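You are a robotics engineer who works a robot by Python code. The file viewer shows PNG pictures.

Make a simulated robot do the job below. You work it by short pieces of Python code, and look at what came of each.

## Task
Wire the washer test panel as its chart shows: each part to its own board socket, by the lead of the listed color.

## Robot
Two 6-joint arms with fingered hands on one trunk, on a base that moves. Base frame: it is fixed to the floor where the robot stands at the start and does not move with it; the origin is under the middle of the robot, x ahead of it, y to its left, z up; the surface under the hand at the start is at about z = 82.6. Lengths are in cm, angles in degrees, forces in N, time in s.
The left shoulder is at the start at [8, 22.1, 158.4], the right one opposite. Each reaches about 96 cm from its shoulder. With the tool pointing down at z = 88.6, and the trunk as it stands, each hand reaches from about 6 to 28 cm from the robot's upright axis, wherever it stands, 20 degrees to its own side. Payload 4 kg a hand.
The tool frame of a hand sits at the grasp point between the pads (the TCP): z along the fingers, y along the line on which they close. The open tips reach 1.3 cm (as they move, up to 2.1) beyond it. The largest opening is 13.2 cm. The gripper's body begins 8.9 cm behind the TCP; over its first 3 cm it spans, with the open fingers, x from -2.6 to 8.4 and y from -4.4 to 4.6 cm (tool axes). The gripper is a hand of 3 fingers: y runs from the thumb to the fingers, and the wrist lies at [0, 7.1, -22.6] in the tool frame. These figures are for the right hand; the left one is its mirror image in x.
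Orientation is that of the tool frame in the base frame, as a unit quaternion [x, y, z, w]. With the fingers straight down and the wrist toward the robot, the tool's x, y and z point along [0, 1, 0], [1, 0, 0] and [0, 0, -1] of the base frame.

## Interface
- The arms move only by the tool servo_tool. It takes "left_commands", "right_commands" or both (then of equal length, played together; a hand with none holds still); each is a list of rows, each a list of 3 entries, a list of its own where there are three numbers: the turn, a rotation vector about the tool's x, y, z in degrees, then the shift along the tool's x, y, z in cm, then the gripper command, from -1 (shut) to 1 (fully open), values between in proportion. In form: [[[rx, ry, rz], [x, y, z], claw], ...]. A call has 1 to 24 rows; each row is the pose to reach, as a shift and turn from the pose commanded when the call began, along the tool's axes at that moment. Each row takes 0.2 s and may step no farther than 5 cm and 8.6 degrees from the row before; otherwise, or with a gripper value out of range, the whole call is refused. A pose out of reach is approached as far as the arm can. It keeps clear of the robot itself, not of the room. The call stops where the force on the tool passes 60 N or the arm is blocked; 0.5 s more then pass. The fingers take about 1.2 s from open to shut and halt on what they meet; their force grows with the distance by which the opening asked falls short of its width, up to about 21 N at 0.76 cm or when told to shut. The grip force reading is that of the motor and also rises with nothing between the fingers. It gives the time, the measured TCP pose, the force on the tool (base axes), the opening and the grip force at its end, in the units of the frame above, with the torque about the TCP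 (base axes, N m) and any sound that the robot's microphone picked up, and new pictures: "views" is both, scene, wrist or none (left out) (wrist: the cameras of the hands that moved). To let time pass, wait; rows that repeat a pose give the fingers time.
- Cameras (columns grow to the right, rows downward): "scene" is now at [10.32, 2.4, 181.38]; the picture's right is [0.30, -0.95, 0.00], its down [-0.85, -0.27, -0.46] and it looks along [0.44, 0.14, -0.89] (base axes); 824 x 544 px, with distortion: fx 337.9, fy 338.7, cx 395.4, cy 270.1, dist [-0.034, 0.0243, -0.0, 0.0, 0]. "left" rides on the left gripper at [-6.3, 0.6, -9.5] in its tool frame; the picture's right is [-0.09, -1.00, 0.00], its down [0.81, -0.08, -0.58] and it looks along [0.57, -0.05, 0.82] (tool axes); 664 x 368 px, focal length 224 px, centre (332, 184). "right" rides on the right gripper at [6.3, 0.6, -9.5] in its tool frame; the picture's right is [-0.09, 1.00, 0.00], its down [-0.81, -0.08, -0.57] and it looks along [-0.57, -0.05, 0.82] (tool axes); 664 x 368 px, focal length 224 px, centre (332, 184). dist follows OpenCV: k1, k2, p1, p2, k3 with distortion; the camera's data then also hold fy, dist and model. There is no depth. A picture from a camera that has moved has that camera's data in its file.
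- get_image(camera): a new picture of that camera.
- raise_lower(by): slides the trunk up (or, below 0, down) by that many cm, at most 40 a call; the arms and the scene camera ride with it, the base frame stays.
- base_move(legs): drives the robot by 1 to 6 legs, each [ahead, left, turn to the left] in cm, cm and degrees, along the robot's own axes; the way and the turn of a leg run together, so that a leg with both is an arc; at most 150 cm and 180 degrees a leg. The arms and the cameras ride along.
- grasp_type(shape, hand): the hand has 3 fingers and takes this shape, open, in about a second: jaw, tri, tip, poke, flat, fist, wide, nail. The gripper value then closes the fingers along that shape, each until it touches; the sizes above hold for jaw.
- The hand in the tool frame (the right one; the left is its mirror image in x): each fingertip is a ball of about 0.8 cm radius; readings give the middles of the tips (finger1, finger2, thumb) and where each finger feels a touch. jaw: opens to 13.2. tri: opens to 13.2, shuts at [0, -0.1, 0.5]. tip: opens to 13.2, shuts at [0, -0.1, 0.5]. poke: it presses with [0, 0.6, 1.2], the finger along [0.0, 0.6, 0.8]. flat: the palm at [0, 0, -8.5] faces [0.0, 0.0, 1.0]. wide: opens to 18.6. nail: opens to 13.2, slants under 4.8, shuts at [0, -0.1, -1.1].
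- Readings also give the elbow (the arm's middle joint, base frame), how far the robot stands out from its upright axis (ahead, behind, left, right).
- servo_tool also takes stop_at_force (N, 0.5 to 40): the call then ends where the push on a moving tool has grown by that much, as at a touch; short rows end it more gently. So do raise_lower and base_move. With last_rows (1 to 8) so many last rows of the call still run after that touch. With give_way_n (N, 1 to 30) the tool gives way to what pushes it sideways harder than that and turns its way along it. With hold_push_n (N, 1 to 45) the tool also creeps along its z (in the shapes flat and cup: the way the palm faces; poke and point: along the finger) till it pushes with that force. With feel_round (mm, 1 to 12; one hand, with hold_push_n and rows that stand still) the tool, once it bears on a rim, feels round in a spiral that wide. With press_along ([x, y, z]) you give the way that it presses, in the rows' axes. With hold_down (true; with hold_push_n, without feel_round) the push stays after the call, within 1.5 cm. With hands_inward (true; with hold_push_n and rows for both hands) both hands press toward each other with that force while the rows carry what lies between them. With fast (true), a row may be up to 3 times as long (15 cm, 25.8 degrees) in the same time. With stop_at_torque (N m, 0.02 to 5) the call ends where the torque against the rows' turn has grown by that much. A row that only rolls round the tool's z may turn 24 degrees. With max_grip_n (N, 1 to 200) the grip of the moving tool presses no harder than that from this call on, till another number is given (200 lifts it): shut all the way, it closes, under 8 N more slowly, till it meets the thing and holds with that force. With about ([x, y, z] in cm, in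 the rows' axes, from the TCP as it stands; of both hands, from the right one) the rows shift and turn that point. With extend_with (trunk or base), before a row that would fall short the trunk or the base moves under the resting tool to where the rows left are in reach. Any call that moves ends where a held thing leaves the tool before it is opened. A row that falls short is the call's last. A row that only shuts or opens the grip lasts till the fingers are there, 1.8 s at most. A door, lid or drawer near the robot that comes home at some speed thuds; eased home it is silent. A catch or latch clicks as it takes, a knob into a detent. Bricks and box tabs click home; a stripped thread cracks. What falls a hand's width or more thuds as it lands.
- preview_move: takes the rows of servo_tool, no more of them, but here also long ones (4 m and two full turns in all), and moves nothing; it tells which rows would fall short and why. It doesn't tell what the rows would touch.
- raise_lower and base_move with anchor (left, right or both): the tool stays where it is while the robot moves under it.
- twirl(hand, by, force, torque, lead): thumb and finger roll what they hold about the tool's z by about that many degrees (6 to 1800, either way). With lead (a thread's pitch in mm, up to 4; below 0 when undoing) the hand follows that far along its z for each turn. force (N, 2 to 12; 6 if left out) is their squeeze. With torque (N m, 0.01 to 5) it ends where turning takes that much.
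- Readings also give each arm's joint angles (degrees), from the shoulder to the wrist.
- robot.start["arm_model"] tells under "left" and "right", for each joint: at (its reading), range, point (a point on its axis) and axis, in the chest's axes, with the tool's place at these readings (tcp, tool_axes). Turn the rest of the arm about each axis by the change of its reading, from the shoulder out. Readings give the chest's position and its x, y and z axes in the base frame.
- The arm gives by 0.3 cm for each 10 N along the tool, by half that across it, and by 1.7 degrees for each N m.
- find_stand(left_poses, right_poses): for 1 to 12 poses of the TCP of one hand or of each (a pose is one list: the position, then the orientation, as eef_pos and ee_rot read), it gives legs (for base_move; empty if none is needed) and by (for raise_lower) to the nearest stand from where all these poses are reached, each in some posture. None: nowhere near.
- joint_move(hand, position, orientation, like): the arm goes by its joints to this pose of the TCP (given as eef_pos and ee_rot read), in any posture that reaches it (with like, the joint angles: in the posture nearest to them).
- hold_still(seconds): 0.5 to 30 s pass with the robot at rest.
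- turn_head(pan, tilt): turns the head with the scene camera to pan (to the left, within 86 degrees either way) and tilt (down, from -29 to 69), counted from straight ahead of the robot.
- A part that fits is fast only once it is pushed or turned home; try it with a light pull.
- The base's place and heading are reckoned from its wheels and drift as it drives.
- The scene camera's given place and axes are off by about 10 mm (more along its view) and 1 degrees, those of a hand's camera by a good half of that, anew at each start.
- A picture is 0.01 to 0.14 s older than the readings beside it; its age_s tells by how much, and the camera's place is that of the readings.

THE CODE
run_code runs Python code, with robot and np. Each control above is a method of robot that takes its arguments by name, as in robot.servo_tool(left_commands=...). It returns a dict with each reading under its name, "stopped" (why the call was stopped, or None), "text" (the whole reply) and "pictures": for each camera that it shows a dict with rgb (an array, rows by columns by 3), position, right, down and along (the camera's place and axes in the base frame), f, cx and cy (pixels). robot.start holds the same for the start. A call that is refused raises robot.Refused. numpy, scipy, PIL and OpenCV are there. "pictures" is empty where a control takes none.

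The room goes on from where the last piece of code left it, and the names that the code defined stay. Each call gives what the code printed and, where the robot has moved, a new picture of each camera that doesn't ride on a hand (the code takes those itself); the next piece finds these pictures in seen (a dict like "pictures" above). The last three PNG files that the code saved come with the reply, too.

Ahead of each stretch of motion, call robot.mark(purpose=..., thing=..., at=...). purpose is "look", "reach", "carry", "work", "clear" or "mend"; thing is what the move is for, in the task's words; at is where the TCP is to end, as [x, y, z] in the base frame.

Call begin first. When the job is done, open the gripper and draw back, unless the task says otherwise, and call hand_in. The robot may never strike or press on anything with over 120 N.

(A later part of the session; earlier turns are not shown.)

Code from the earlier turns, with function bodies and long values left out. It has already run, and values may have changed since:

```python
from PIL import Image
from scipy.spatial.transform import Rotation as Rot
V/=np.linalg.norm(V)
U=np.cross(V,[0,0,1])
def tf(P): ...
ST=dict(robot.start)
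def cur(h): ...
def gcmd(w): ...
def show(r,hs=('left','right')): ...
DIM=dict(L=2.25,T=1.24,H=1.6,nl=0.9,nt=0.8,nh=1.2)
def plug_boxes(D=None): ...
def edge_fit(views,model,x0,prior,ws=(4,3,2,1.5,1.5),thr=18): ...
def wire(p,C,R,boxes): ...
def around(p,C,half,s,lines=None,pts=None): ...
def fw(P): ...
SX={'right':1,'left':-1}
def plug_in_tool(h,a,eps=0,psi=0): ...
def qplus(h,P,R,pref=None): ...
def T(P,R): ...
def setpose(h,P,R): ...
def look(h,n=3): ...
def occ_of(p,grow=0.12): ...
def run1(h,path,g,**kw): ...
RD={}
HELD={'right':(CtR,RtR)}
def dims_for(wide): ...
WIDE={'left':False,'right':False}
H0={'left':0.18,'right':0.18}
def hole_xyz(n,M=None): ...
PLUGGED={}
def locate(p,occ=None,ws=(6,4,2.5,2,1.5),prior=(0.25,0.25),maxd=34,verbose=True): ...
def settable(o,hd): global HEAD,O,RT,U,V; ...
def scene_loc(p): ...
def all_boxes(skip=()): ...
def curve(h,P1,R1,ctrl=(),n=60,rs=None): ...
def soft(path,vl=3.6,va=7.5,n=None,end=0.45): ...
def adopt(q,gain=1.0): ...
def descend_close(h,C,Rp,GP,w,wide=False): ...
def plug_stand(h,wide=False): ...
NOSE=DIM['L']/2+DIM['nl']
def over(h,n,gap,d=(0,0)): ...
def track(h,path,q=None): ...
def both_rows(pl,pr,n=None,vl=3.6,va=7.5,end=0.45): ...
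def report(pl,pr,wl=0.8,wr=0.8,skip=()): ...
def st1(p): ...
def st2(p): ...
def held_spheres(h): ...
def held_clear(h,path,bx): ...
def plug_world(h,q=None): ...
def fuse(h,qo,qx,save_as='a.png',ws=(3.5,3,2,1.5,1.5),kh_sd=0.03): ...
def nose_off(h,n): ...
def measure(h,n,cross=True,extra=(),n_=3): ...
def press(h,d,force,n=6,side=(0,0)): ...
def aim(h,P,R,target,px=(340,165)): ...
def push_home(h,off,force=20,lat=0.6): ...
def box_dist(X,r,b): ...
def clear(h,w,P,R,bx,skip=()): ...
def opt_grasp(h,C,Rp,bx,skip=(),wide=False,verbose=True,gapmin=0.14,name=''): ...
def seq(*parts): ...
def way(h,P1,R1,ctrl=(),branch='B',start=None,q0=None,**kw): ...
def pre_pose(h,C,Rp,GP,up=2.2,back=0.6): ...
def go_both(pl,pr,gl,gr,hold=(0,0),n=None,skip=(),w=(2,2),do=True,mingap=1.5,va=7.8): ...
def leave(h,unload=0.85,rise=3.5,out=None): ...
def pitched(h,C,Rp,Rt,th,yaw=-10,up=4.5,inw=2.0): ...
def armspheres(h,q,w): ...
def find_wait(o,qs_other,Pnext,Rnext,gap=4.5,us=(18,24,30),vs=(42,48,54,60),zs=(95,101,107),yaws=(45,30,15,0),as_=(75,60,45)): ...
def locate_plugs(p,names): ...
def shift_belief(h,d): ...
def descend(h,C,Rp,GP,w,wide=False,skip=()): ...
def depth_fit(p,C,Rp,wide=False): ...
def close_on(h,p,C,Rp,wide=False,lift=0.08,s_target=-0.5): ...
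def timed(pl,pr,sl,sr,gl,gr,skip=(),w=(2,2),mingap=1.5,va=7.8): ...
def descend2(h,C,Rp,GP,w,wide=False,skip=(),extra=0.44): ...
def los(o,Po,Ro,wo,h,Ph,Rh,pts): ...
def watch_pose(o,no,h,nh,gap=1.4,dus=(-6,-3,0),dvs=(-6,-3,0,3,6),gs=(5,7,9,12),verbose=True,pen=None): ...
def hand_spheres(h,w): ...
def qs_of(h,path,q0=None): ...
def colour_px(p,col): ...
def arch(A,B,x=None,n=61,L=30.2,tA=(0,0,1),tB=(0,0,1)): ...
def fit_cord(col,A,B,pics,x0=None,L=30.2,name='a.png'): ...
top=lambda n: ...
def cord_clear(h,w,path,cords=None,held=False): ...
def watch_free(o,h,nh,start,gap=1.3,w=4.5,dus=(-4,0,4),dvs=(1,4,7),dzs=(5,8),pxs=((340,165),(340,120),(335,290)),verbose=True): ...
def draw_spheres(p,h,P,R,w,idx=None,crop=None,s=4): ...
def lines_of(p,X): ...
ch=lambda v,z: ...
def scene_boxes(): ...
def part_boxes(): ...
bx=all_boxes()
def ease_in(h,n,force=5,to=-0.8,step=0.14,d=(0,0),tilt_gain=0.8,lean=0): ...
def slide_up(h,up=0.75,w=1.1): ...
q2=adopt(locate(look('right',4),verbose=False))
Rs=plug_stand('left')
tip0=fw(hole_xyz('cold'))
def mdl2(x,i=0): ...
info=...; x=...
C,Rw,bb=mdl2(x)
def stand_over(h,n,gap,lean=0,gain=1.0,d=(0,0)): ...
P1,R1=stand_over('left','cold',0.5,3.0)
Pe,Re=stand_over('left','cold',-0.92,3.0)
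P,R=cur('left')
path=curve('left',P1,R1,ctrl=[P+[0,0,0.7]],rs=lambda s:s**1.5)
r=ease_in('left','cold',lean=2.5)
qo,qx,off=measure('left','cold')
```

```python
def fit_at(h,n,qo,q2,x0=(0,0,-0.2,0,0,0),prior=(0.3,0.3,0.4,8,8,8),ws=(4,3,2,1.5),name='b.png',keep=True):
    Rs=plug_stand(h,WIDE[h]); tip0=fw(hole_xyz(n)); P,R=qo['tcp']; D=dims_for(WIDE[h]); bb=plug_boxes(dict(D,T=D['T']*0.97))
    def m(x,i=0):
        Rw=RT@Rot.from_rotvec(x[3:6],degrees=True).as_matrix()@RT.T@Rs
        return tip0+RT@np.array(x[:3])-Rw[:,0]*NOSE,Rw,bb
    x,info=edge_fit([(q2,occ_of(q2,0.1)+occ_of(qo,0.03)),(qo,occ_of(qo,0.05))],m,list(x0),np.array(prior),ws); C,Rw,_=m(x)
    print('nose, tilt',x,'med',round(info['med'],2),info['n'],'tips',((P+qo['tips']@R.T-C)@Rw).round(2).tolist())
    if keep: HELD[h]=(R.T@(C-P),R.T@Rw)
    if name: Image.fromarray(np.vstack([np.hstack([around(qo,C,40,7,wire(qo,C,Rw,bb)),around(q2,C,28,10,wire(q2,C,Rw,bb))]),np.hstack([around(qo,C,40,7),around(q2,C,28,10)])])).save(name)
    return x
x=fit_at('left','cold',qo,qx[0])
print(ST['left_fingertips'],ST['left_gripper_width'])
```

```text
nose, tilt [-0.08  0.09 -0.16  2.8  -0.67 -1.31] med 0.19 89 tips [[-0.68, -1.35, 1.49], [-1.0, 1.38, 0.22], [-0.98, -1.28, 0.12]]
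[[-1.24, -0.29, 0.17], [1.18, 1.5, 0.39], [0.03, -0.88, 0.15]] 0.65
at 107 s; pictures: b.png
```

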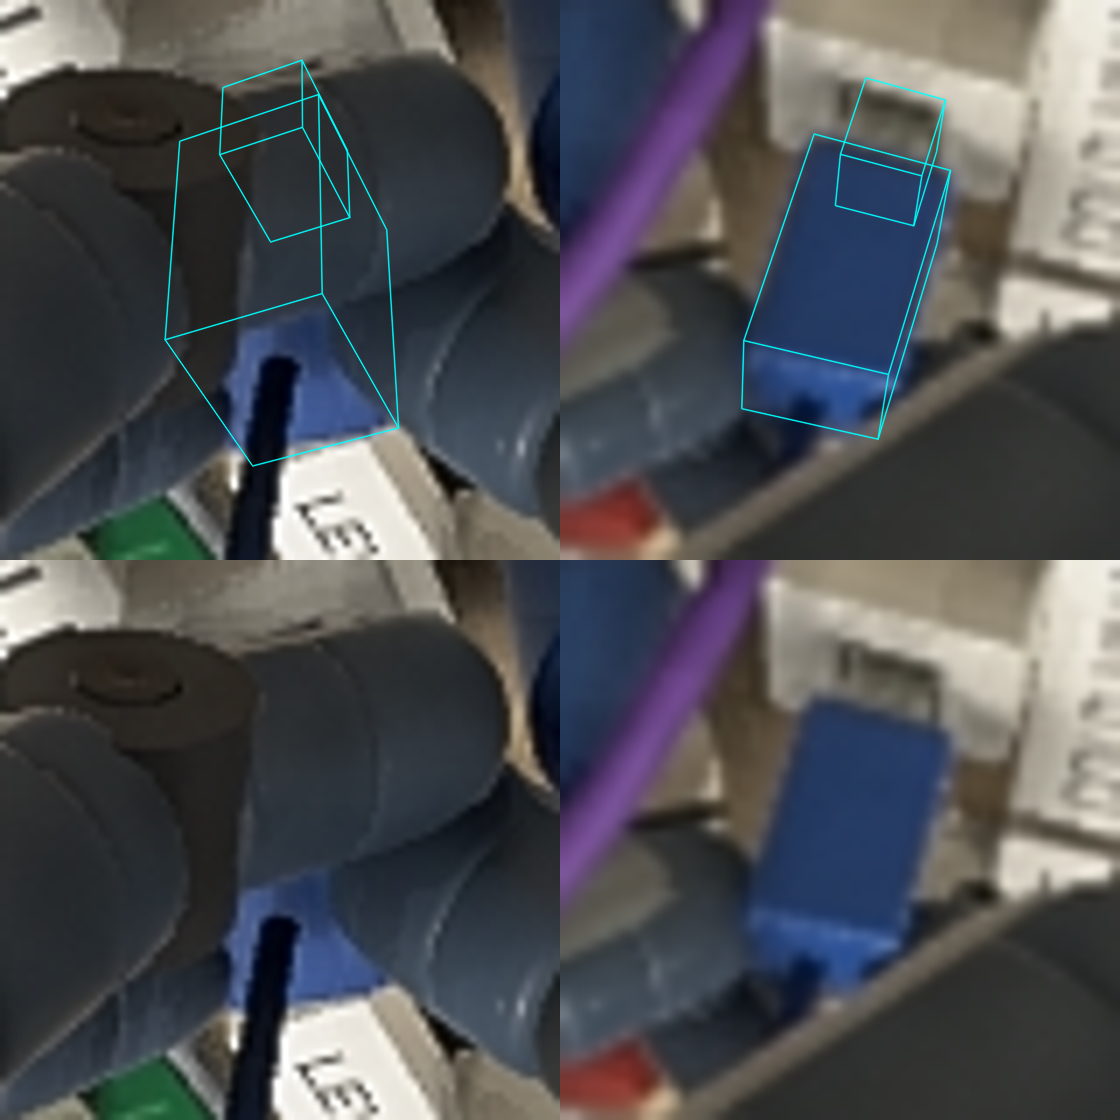

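```python
r=push_home('left',np.array([0.03,0.0,-0.18]),force=21)
q2=look('right'); qo=look('left'); Image.fromarray(np.hstack([around(qo,fw([35,9,87]),50,6),around(q2,fw([35,9,87]),30,10)])).save('b.png')
```

```text
push:  F [-2.5, 1.3, 16.5] heard None tips [[-1.24, -0.29, 0.17], [1.2, 1.54, 0.41], [-0.01, -0.69, -0.07]] touch [None, [0.87, 0.96, 0.33], [0.03, -0.51, 0.22]]
at 109 s; pictures: scene, b.png
```

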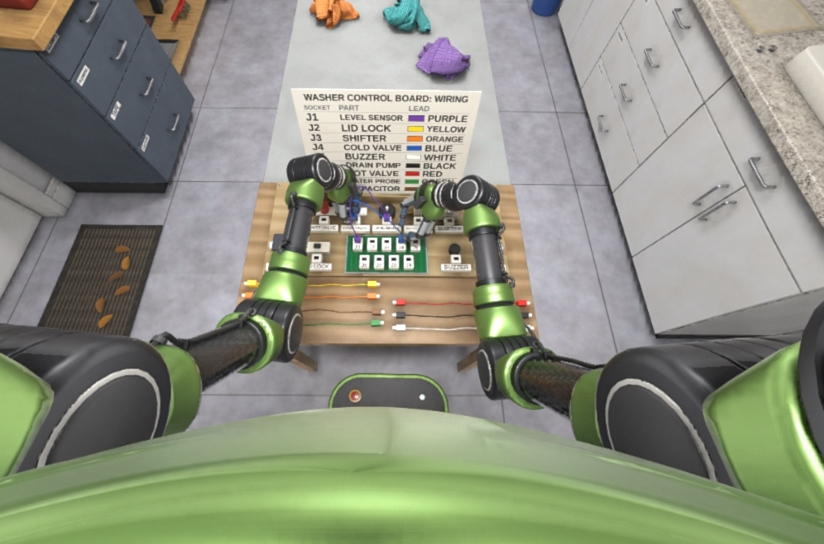

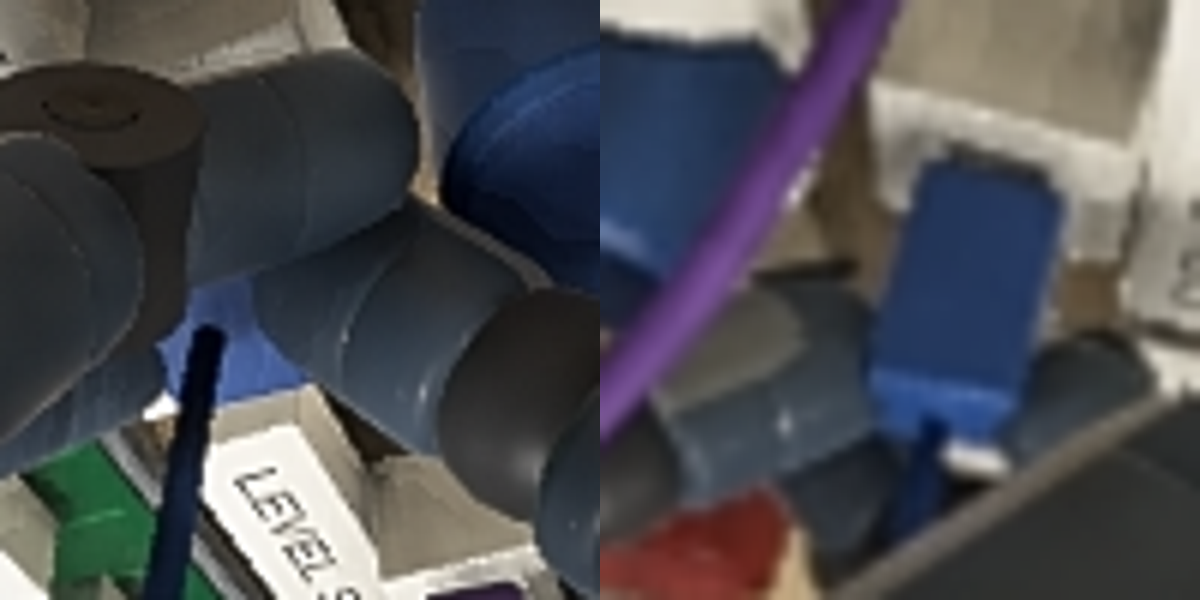

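```python
bel=cur('left')
q2=adopt(locate(look('right',4),verbose=False)); qo=adopt(locate(look('left',4),verbose=False))
print('belief-true',RT.T@(bel[0]-cur('left')[0]))
x=fit_at('left','cold',qo,q2,x0=(0,0,-0.6,0,0,0),prior=(0.1,0.1,0.4,4,4,4))
P,R=cur('left'); print('thumb tip',tf(P+R@qo['tips'][2]),clear('left',0.8,*T(P,R),bx)[:3], ST['left_ft_torque'])
```

```text
belief-true [ 0.14 -0.   -0.09]
nose, tilt [-0.02  0.02 -0.63  0.15 -2.53 -0.19] med 0.28 122 tips [[0.26, -1.2, 1.4], [-0.06, 1.59, 0.18], [-0.19, -0.99, 0.18]]
thumb tip [35.29  9.19 87.21] [('Pcold', (-0.4, 39)), ('Pcold2', (-0.13, 40)), ('cold', (0.61, 18))] [-0.04, 0.09, 0.04]
at 109 s; pictures: b.png
```

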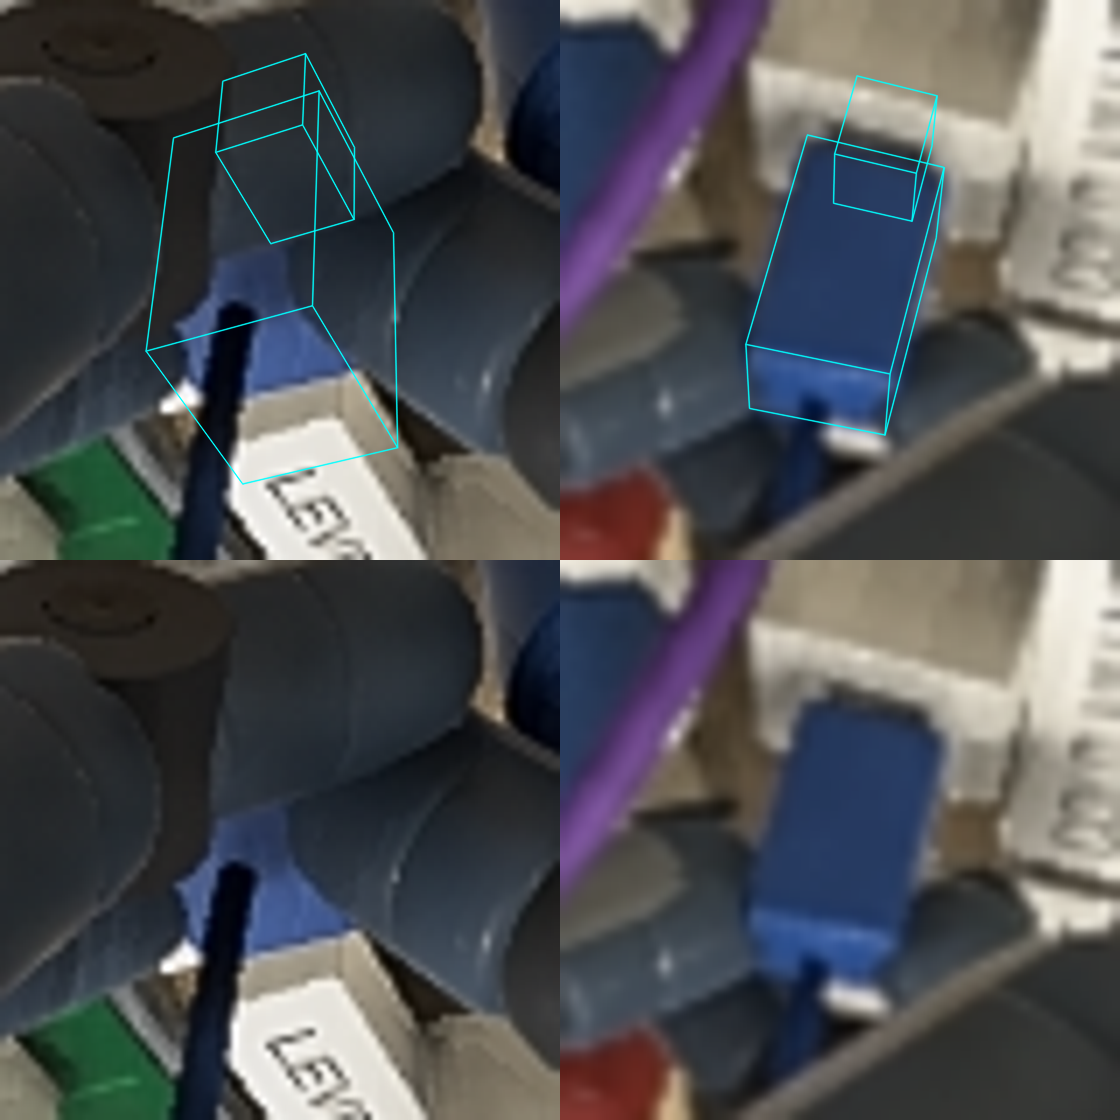

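```python
setpose('left',*RD['left']); P,R=cur('left')
r=run1('left',[(P-U*0.02*i-[0,0,0.11*i],R) for i in range(1,6)],-1,stop_at_force=11,gain=0.0)
print((r['stopped'] or '')[:80],r['left_contact_force'],r.get('heard'),r['left_fingertips'],r.get('left_touch'))
q2=look('right'); qo=look('left'); Image.fromarray(np.hstack([around(qo,fw([35,9,87]),50,6),around(q2,fw([35,9,87]),30,10)])).save('b.png')
```

```text
[-3.7, 1.9, 24.8] snap [[-1.24, -0.29, 0.17], [1.2, 1.54, 0.41], [-0.04, -0.53, 0.03]] [None, [0.89, 1.1, 0.48], [-0.15, -0.52, 0.13]]
at 111 s; pictures: scene, b.png
```

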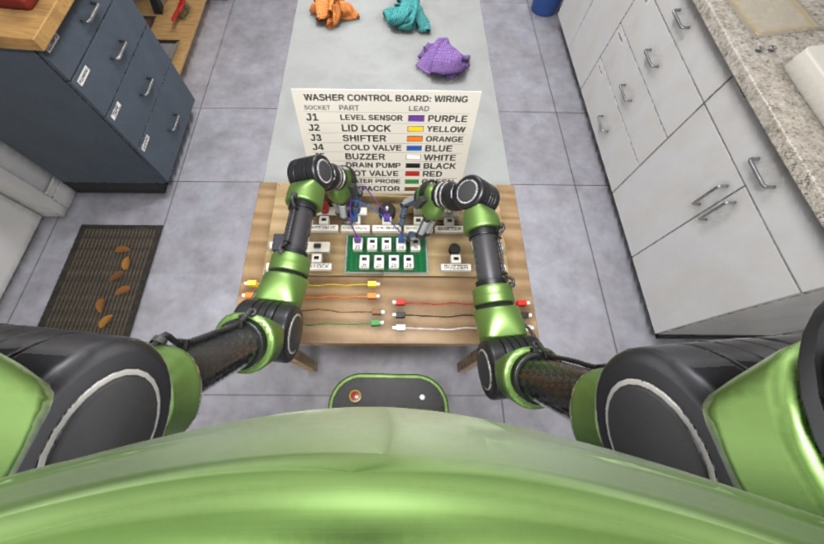

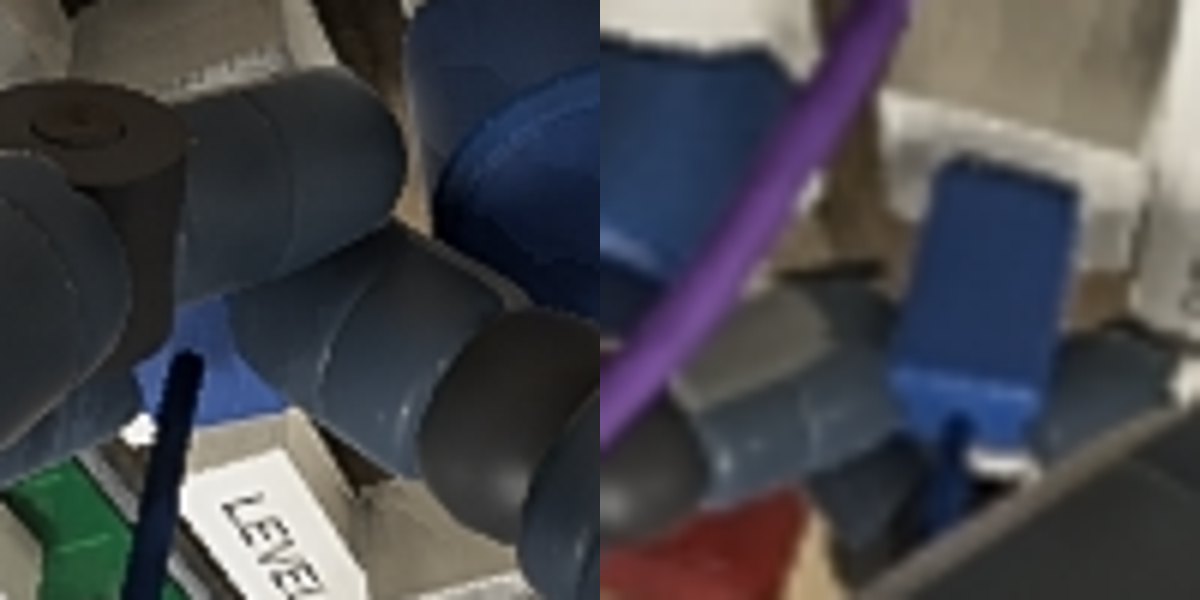

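```python
setpose('left',*RD['left']); P,R=cur('left'); z=np.array([0,0,1.])
end=P+z*5+V*3.5-U*1.5
robot.mark(purpose='clear',thing='blue plug in cold valve socket',at=[float(x) for x in end])
rows=[(P+z*0.6,R),(P+z*0.95,R),(P+z*1.15-U*0.15,R),(P+z*1.5-U*0.3,R),(P+z*2.3-U*0.4+V*0.3,R),(P+z*3.4-U*0.7+V*1.3,R),(P+z*4.4-U*1.1+V*2.5,R),(end,R)]
r=run1('left',rows,[-1]+[gcmd(1.7)]*7); show(r,('left',)); setpose('left',*RD['left'])
PLUGGED['cold']='blue'; bx=all_boxes()
q2=adopt(locate(look('right',4),verbose=False)); qo=adopt(locate(look('left',4),verbose=False))
x=fit_at('left','cold',qo,q2,x0=(0,0,-0.85,0,0,0),prior=(0.1,0.1,0.4,4,4,4),keep=False)
```

```text
!! pose off left [-0.41  0.11 -1.07]
t 112.8 stopped None
left TCP(table) [33.02 12.9  91.55] F [0.1, -0.5, 0.6] w 1.69 gf 0.0 q [-1.5, 12.7, 0.0, 89.7, 25.3, -70.9, 154.5] tips [[-1.2, 1.72, 0.51], [1.22, 1.66, 0.52], [-0.02, -1.68, 0.32]]
   left joints allow a turn about the tool's z of : [90.0, -10.0]
nose, tilt [-0.21  0.43 -0.7  11.9   5.42 -5.11] med 0.29 109 tips [[-2.57, 3.05, 6.2], [-3.31, 4.04, 4.12], [-3.66, 0.5, 3.89]]
at 113 s; pictures: scene, b.png
```

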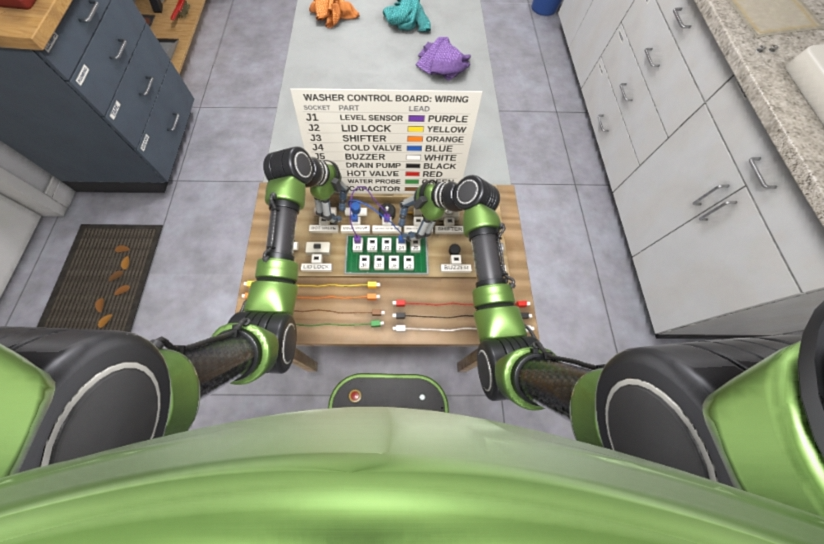

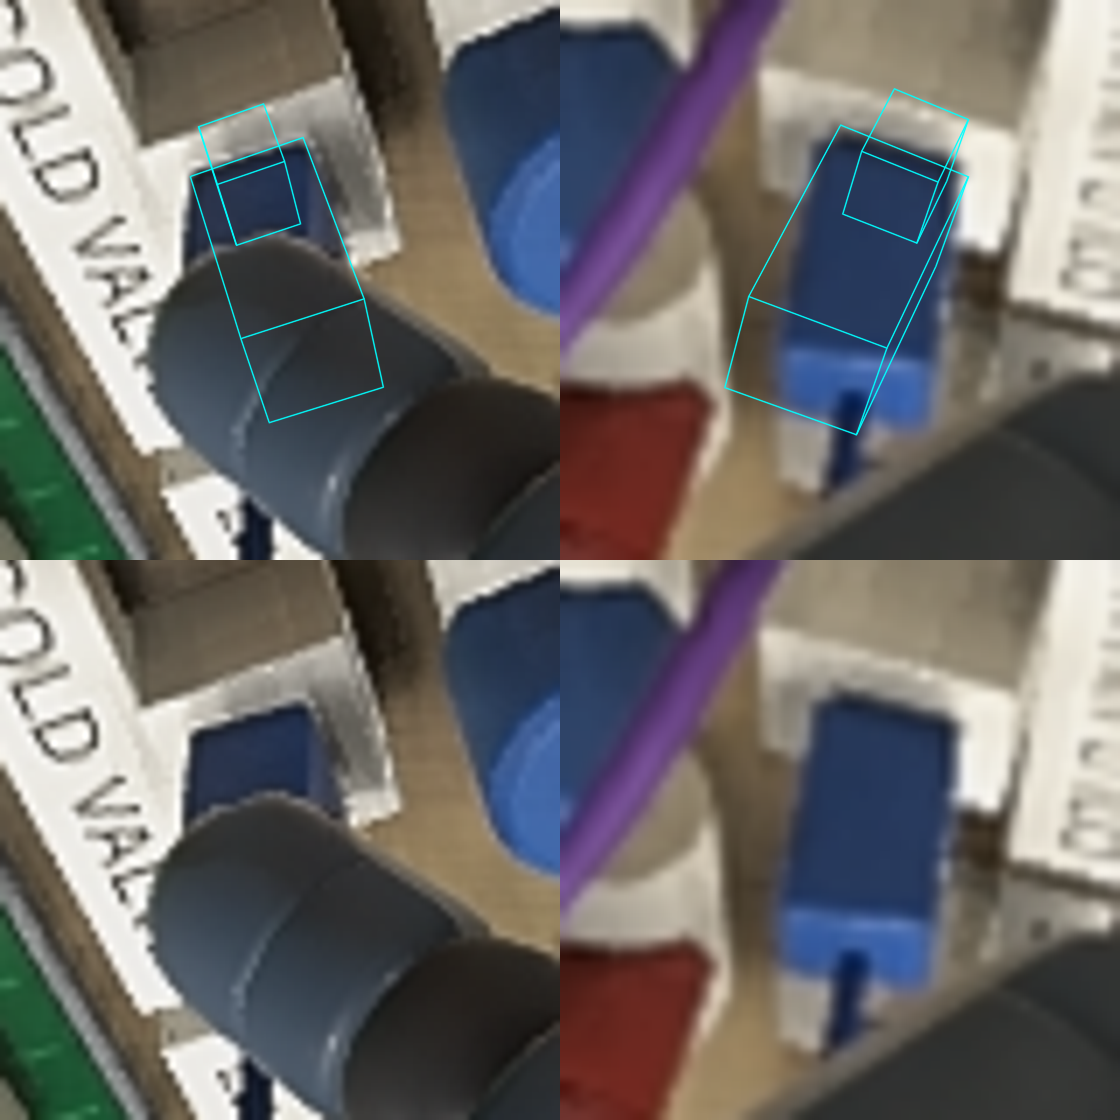

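```python
x=fit_at('left','cold',qo,q2,x0=(0,0,-0.8,0,-8,0),prior=(0.15,0.15,0.4,4,6,4),keep=False,ws=(3,2,1.5))
def fit_seated(n,pics,x0=(0,0,-0.9,0,0,0),ws=(3,2,1.5),half=30):
    Rs=plug_stand('left'); tip0=fw(hole_xyz(n)); bb=plug_boxes(dict(DIM,T=DIM['T']*0.97))[:1]
    def m(x,i=0):
        Rw=RT@Rot.from_rotvec(x[3:6],degrees=True).as_matrix()@RT.T@Rs
        return tip0+RT@np.array(x[:3])-Rw[:,0]*NOSE,Rw,bb
    occ=sum([occ_of(p,0.08) for p in pics if 'hand' in p],[])
    x,info=edge_fit([(p,occ) for p in pics],m,list(x0),np.array([0.06,0.06,0.4,4,4,3]),ws); C,Rw,_=m(x); print(n,'nose, tilt',x,'med',round(info['med'],2),info['n'])
    return np.hstack([around(p,C,half,7,wire(p,C,Rw,bb)) for p in pics])
Image.fromarray(np.vstack([fit_seated(n,[qo,q2]) for n in('J4','level')])).save('c.png')
```

```text
nose, tilt [ 0.09  0.11 -0.77  1.71 -8.97  1.45] med 0.25 148 tips [[-4.19, 1.2, 5.85], [-4.83, 2.3, 3.79], [-4.24, -1.16, 3.13]]
J4 nose, tilt [ 0.05 -0.05 -0.82  1.95  0.7   1.57] med 0.25 182
level nose, tilt [-0.04 -0.01 -0.83 -0.03 -1.45  1.71] med 0.21 128
at 113 s; pictures: b.png, c.png
```

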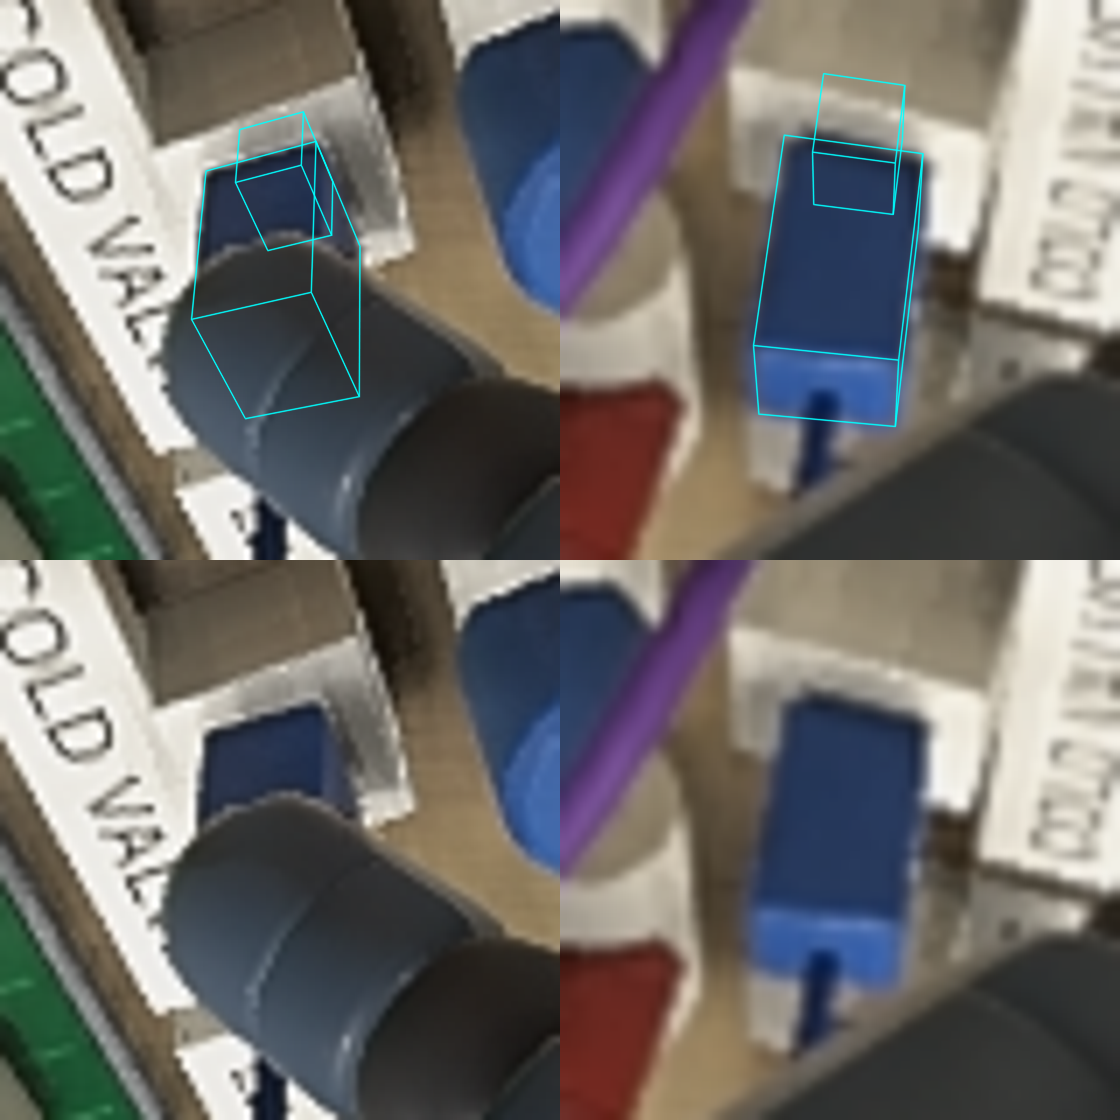

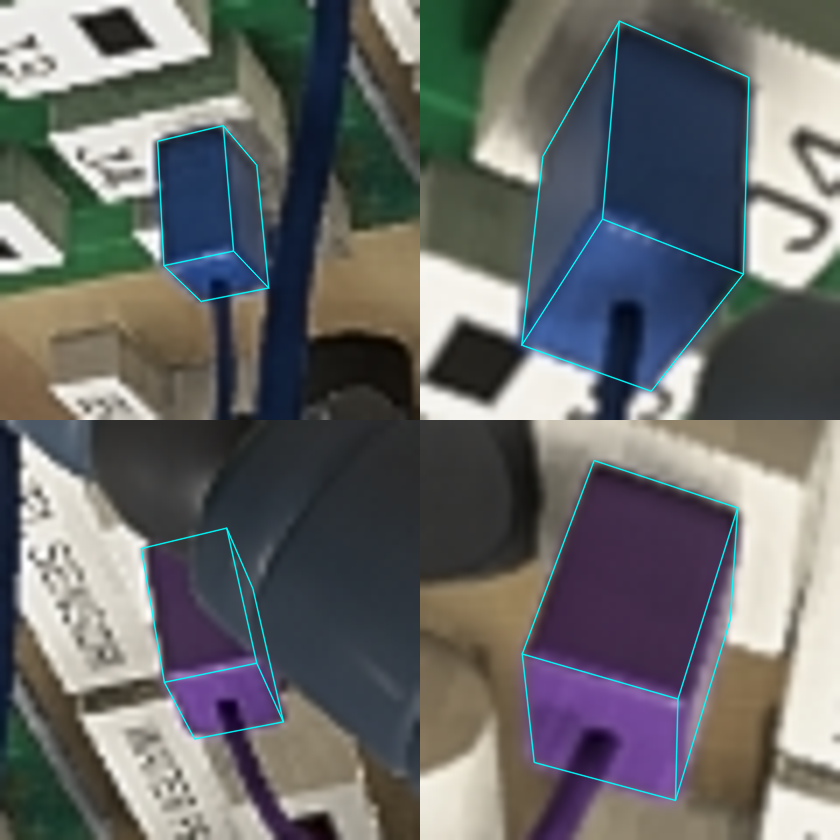

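```python
def held_from(h,a,s,h0=0.15,tips=None):
    lo,th=(np.array([-1.21*SX[h],1.48,0.45]),np.array([0,-0.8,0.17])) if tips is None else tips
    Rt=plug_in_tool(h,a); y=th-lo; y/=np.linalg.norm(y); y*=np.sign(y@Rt[:,1]); n=Rt[:,0]-y*(Rt[:,0]@y); n/=np.linalg.norm(n); R2=np.stack([n,y,np.cross(n,y)],1)
    return (lo+th)/2-R2@np.array([s,0,h0]),R2
h='left'; HELD[h]=held_from(h,78,-1.2,0.1); H0[h]=0.1
Pe,Re=over(h,'cold',-0.83); print('final clear',clear(h,0.8,*T(Pe,Re),bx,('plcold',))[:3])
# open hand centred on the leaning plug
w=1.6; S=hand_spheres(h,w); mid=(S[0,:3]+S[36,:3])/2
Pa=fw([34.03,9.05,85.54-0.78+NOSE+1.2])-Re@mid
print('open clear',clear(h,w,*T(Pa,Re),bx,('plcold',))[:3],tf(Pa),tf(Pe),np.degrees(Rot.from_matrix(cur(h)[1].T@Re).magnitude()))
robot.mark(purpose='mend',thing='blue plug in cold valve socket',at=[float(x) for x in Pe])
path=curve(h,Pa,Re,ctrl=[Pa+[0,0,3.0]+V*0.8]); r=run1(h,soft(path,n=7),gcmd(w),stop_at_force=4); print(r['stopped'],r['left_contact_force'],r.get('left_touch'))
q2=adopt(locate(look('right',4),verbose=False)); qo=adopt(locate(look('left',4),verbose=False))
x=fit_at('left','cold',qo,q2,x0=x,prior=(0.1,0.1,0.1,3,3,3),keep=False,ws=(3,2,1.5))
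```

```text
final clear [('Pcold', (0.06, 37)), ('Pcold2', (0.31, 37)), ('cold', (1.51, 18))]
open clear [('Pcold', (-0.03, 36)), ('Pcold2', (0.22, 37)), ('cold', (1.5, 18))] [34.32  9.68 88.34] [35.03  9.52 88.14] 4.018510096465228
stopped in row 7 (left hand): the force on the tool changed by as much as was asked; the commanded pose now lies on the row's line, as far along as the tool got [-2.3, 2.1, 2.6] [None, None, [-0.52, -2.23, 0.81]]
nose, tilt [ 0.03 -0.   -0.81 -0.87 -7.32  0.69] med 0.28 168 tips [[-1.12, 0.67, 2.49], [-1.78, 1.7, 0.4], [-1.24, -1.61, -0.09]]
at 116 s; pictures: scene, b.png
```

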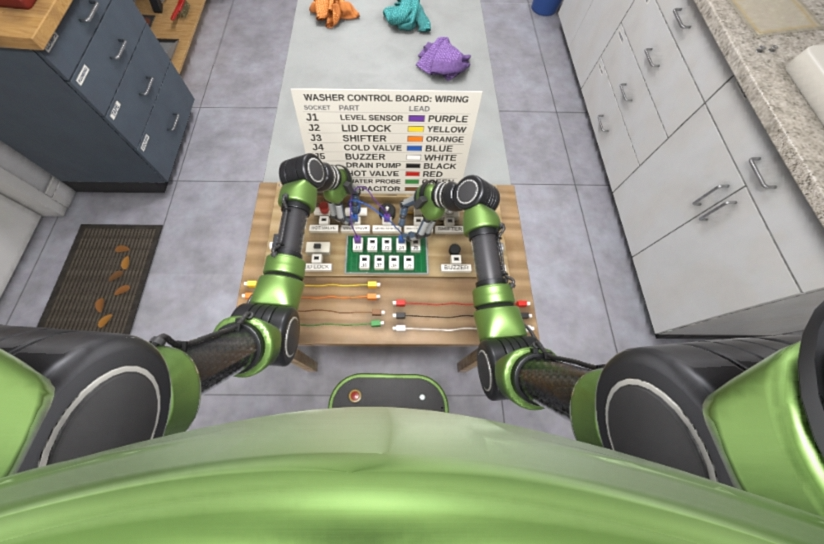

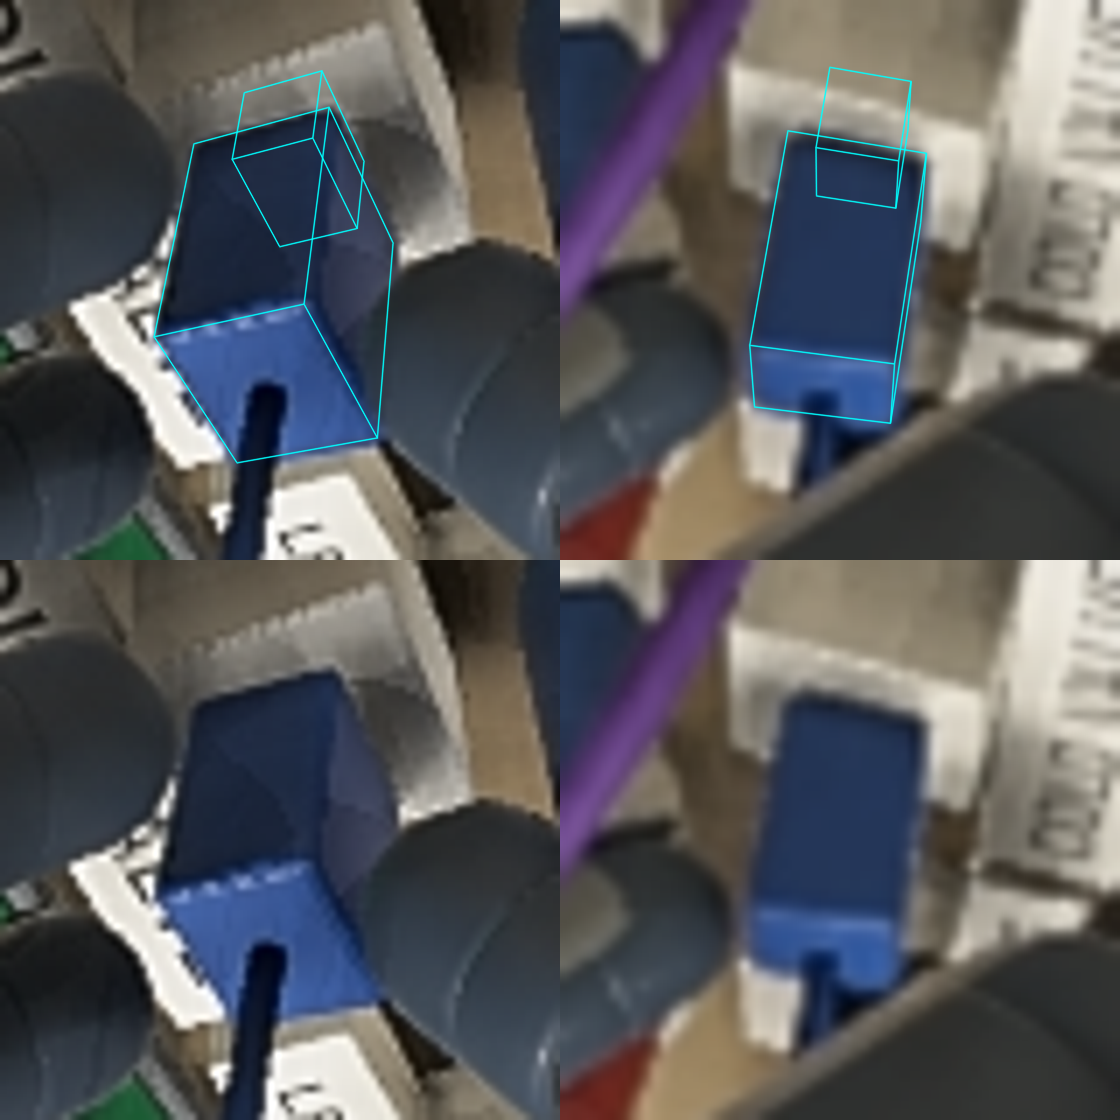

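```python
P,R=cur('left'); print(tf(P),tf(Pe))
Pe2=Pe-U*0.08
rows=[(P+(Pe2-P)*t+[0,0,0.05*(1-t)],Re) for t in(0.25,0.55,0.8,1,1)]
r=run1('left',rows,[gcmd(1.0),-1,-1,-1,-1],stop_at_force=9); print(r['stopped'],r['left_contact_force'],r['left_ft_torque'],r['left_gripper_width'],r['left_gripper_force'],r['left_fingertips'],r.get('left_touch'),r.get('heard'))
q2=adopt(locate(look('right',4),verbose=False)); qo=adopt(locate(look('left',4),verbose=False))
x=fit_at('left','cold',qo,q2,x0=(0,0,-0.82,0,-3,0),prior=(0.08,0.08,0.1,3,5,3),keep=False,ws=(3,2,1.5))
```

```text
[34.35  9.78 88.56] [35.03  9.52 88.14]
None [-3.5, 1.1, 7.3] [0.03, 0.18, -0.02] 1.01 20.7 [[-1.19, 0.1, -0.02], [1.22, 1.53, 0.38], [0.02, -0.75, 0.14]] [None, [0.88, 1.15, 0.59], [0.13, -0.15, 0.28]] None
nose, tilt [ 0.01  0.37 -0.7   8.29 -2.24 -1.23] med 0.22 95 tips [[-0.86, -1.06, 1.71], [-1.35, 1.32, 0.26], [-1.2, -1.26, 0.28]]
at 117 s; pictures: scene, b.png
```

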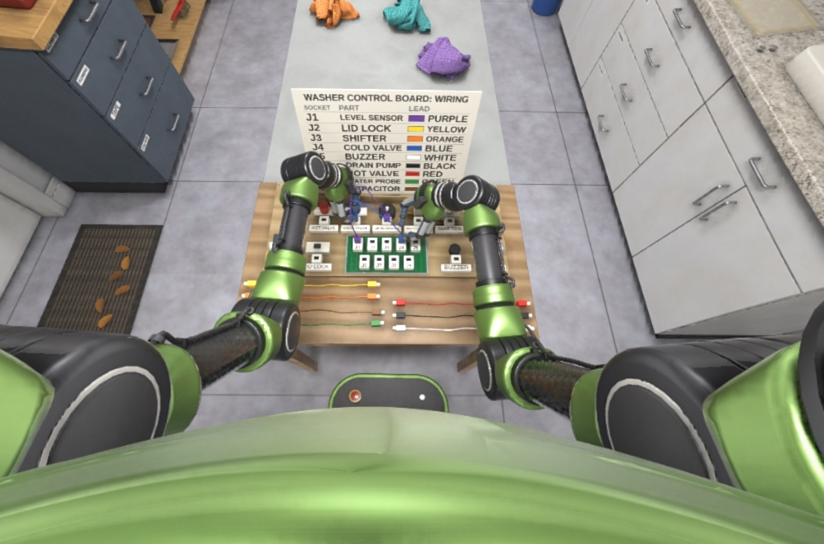

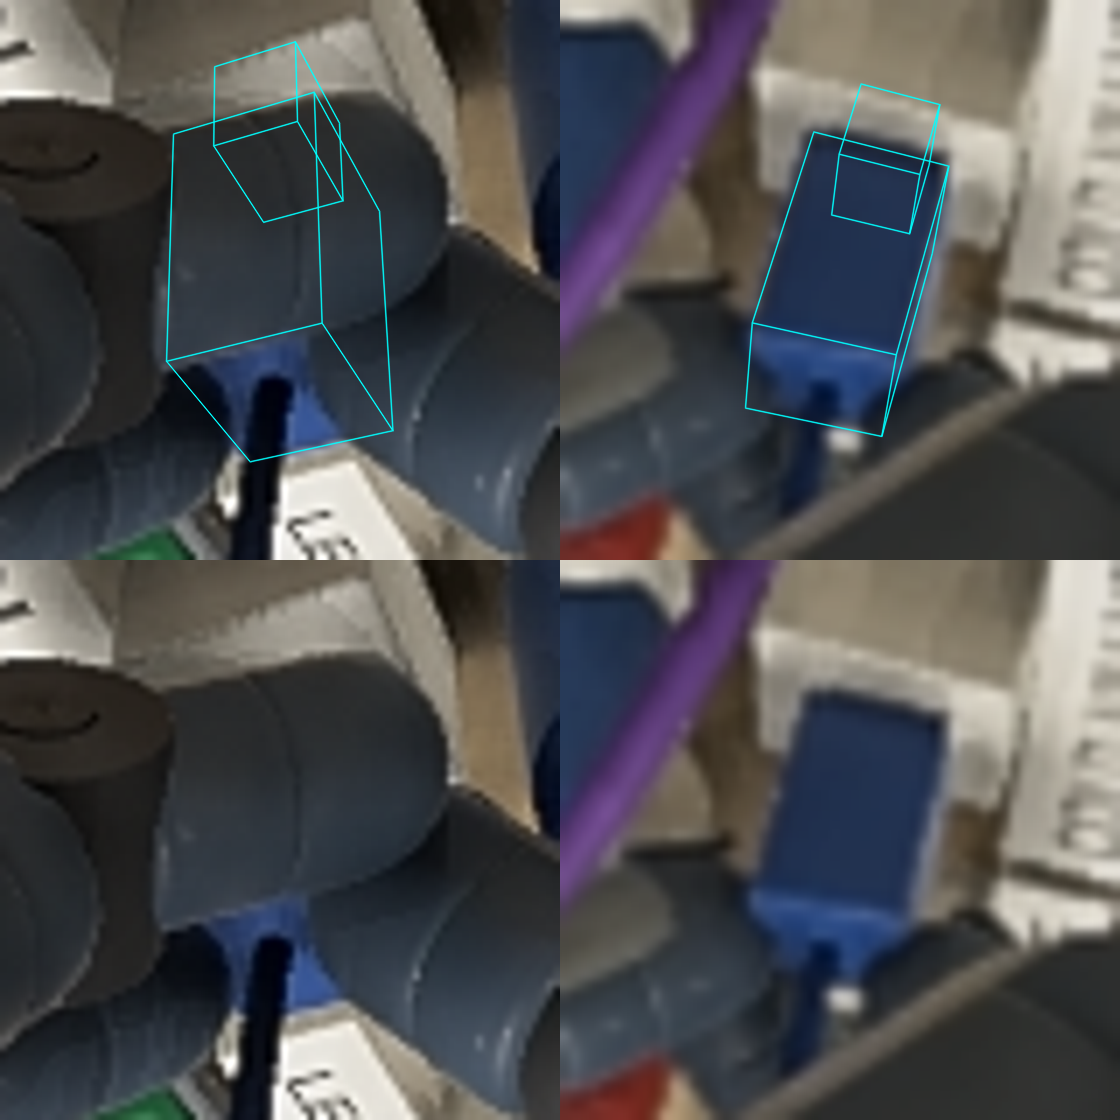

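```python
P,R=cur('left'); z=np.array([0,0,1.])
r=run1('left',[(P+V*0.04*i+U*0.015*i-z*0.11*i,R) for i in range(1,5)],-1,stop_at_force=11,gain=0.0); print((r['stopped'] or '')[:30],r['left_contact_force'],r.get('heard'))
q2=look('right'); im1=around(q2,fw([34.4,9,86.6]),28,10)
P,R=cur('left'); end=P+z*5+V*3.5-U*1.0
robot.mark(purpose='clear',thing='blue plug in cold valve socket',at=[float(x) for x in end])
rows=[(P+z*0.45,R),(P+z*0.8-U*0.15,R),(P+z*1.1-U*0.3,R),(P+z*1.6-U*0.35,R),(P+z*2.5-U*0.4+V*0.4,R),(P+z*3.5-U*0.6+V*1.3,R),(P+z*4.4-U*0.8+V*2.5,R),(end,R)]
r=run1('left',rows,[-1]+[gcmd(1.7)]*7); print(r.get('heard'),r['left_contact_force']); setpose('left',*RD['left'])
q2=adopt(locate(look('right',4),verbose=False)); qo=adopt(locate(look('left',4),verbose=False))
Image.fromarray(np.hstack([im1,around(q2,fw([34.4,9,86.6]),28,10)])).save('a.png')
for t0 in(-1,-7): x=fit_at('left','cold',qo,q2,x0=(0,0,-0.82,0,t0,0),prior=(0.08,0.08,0.2,3,5,3),keep=False,ws=(3,2,1.5))
```

```text
[-3.2, -0.4, 14.1] None
None [0.4, 0.5, -0.2]
nose, tilt [ 0.06  0.06 -0.87  1.11 -3.59  1.49] med 0.27 177 tips [[-5.06, 0.84, 5.95], [-5.7, 1.98, 3.94], [-5.27, -1.47, 3.27]]
nose, tilt [ 0.06  0.06 -0.87  1.12 -3.61  1.49] med 0.27 177 tips [[-5.06, 0.84, 5.95], [-5.7, 1.97, 3.94], [-5.27, -1.47, 3.27]]
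at 121 s; pictures: scene, a.png, b.png
```

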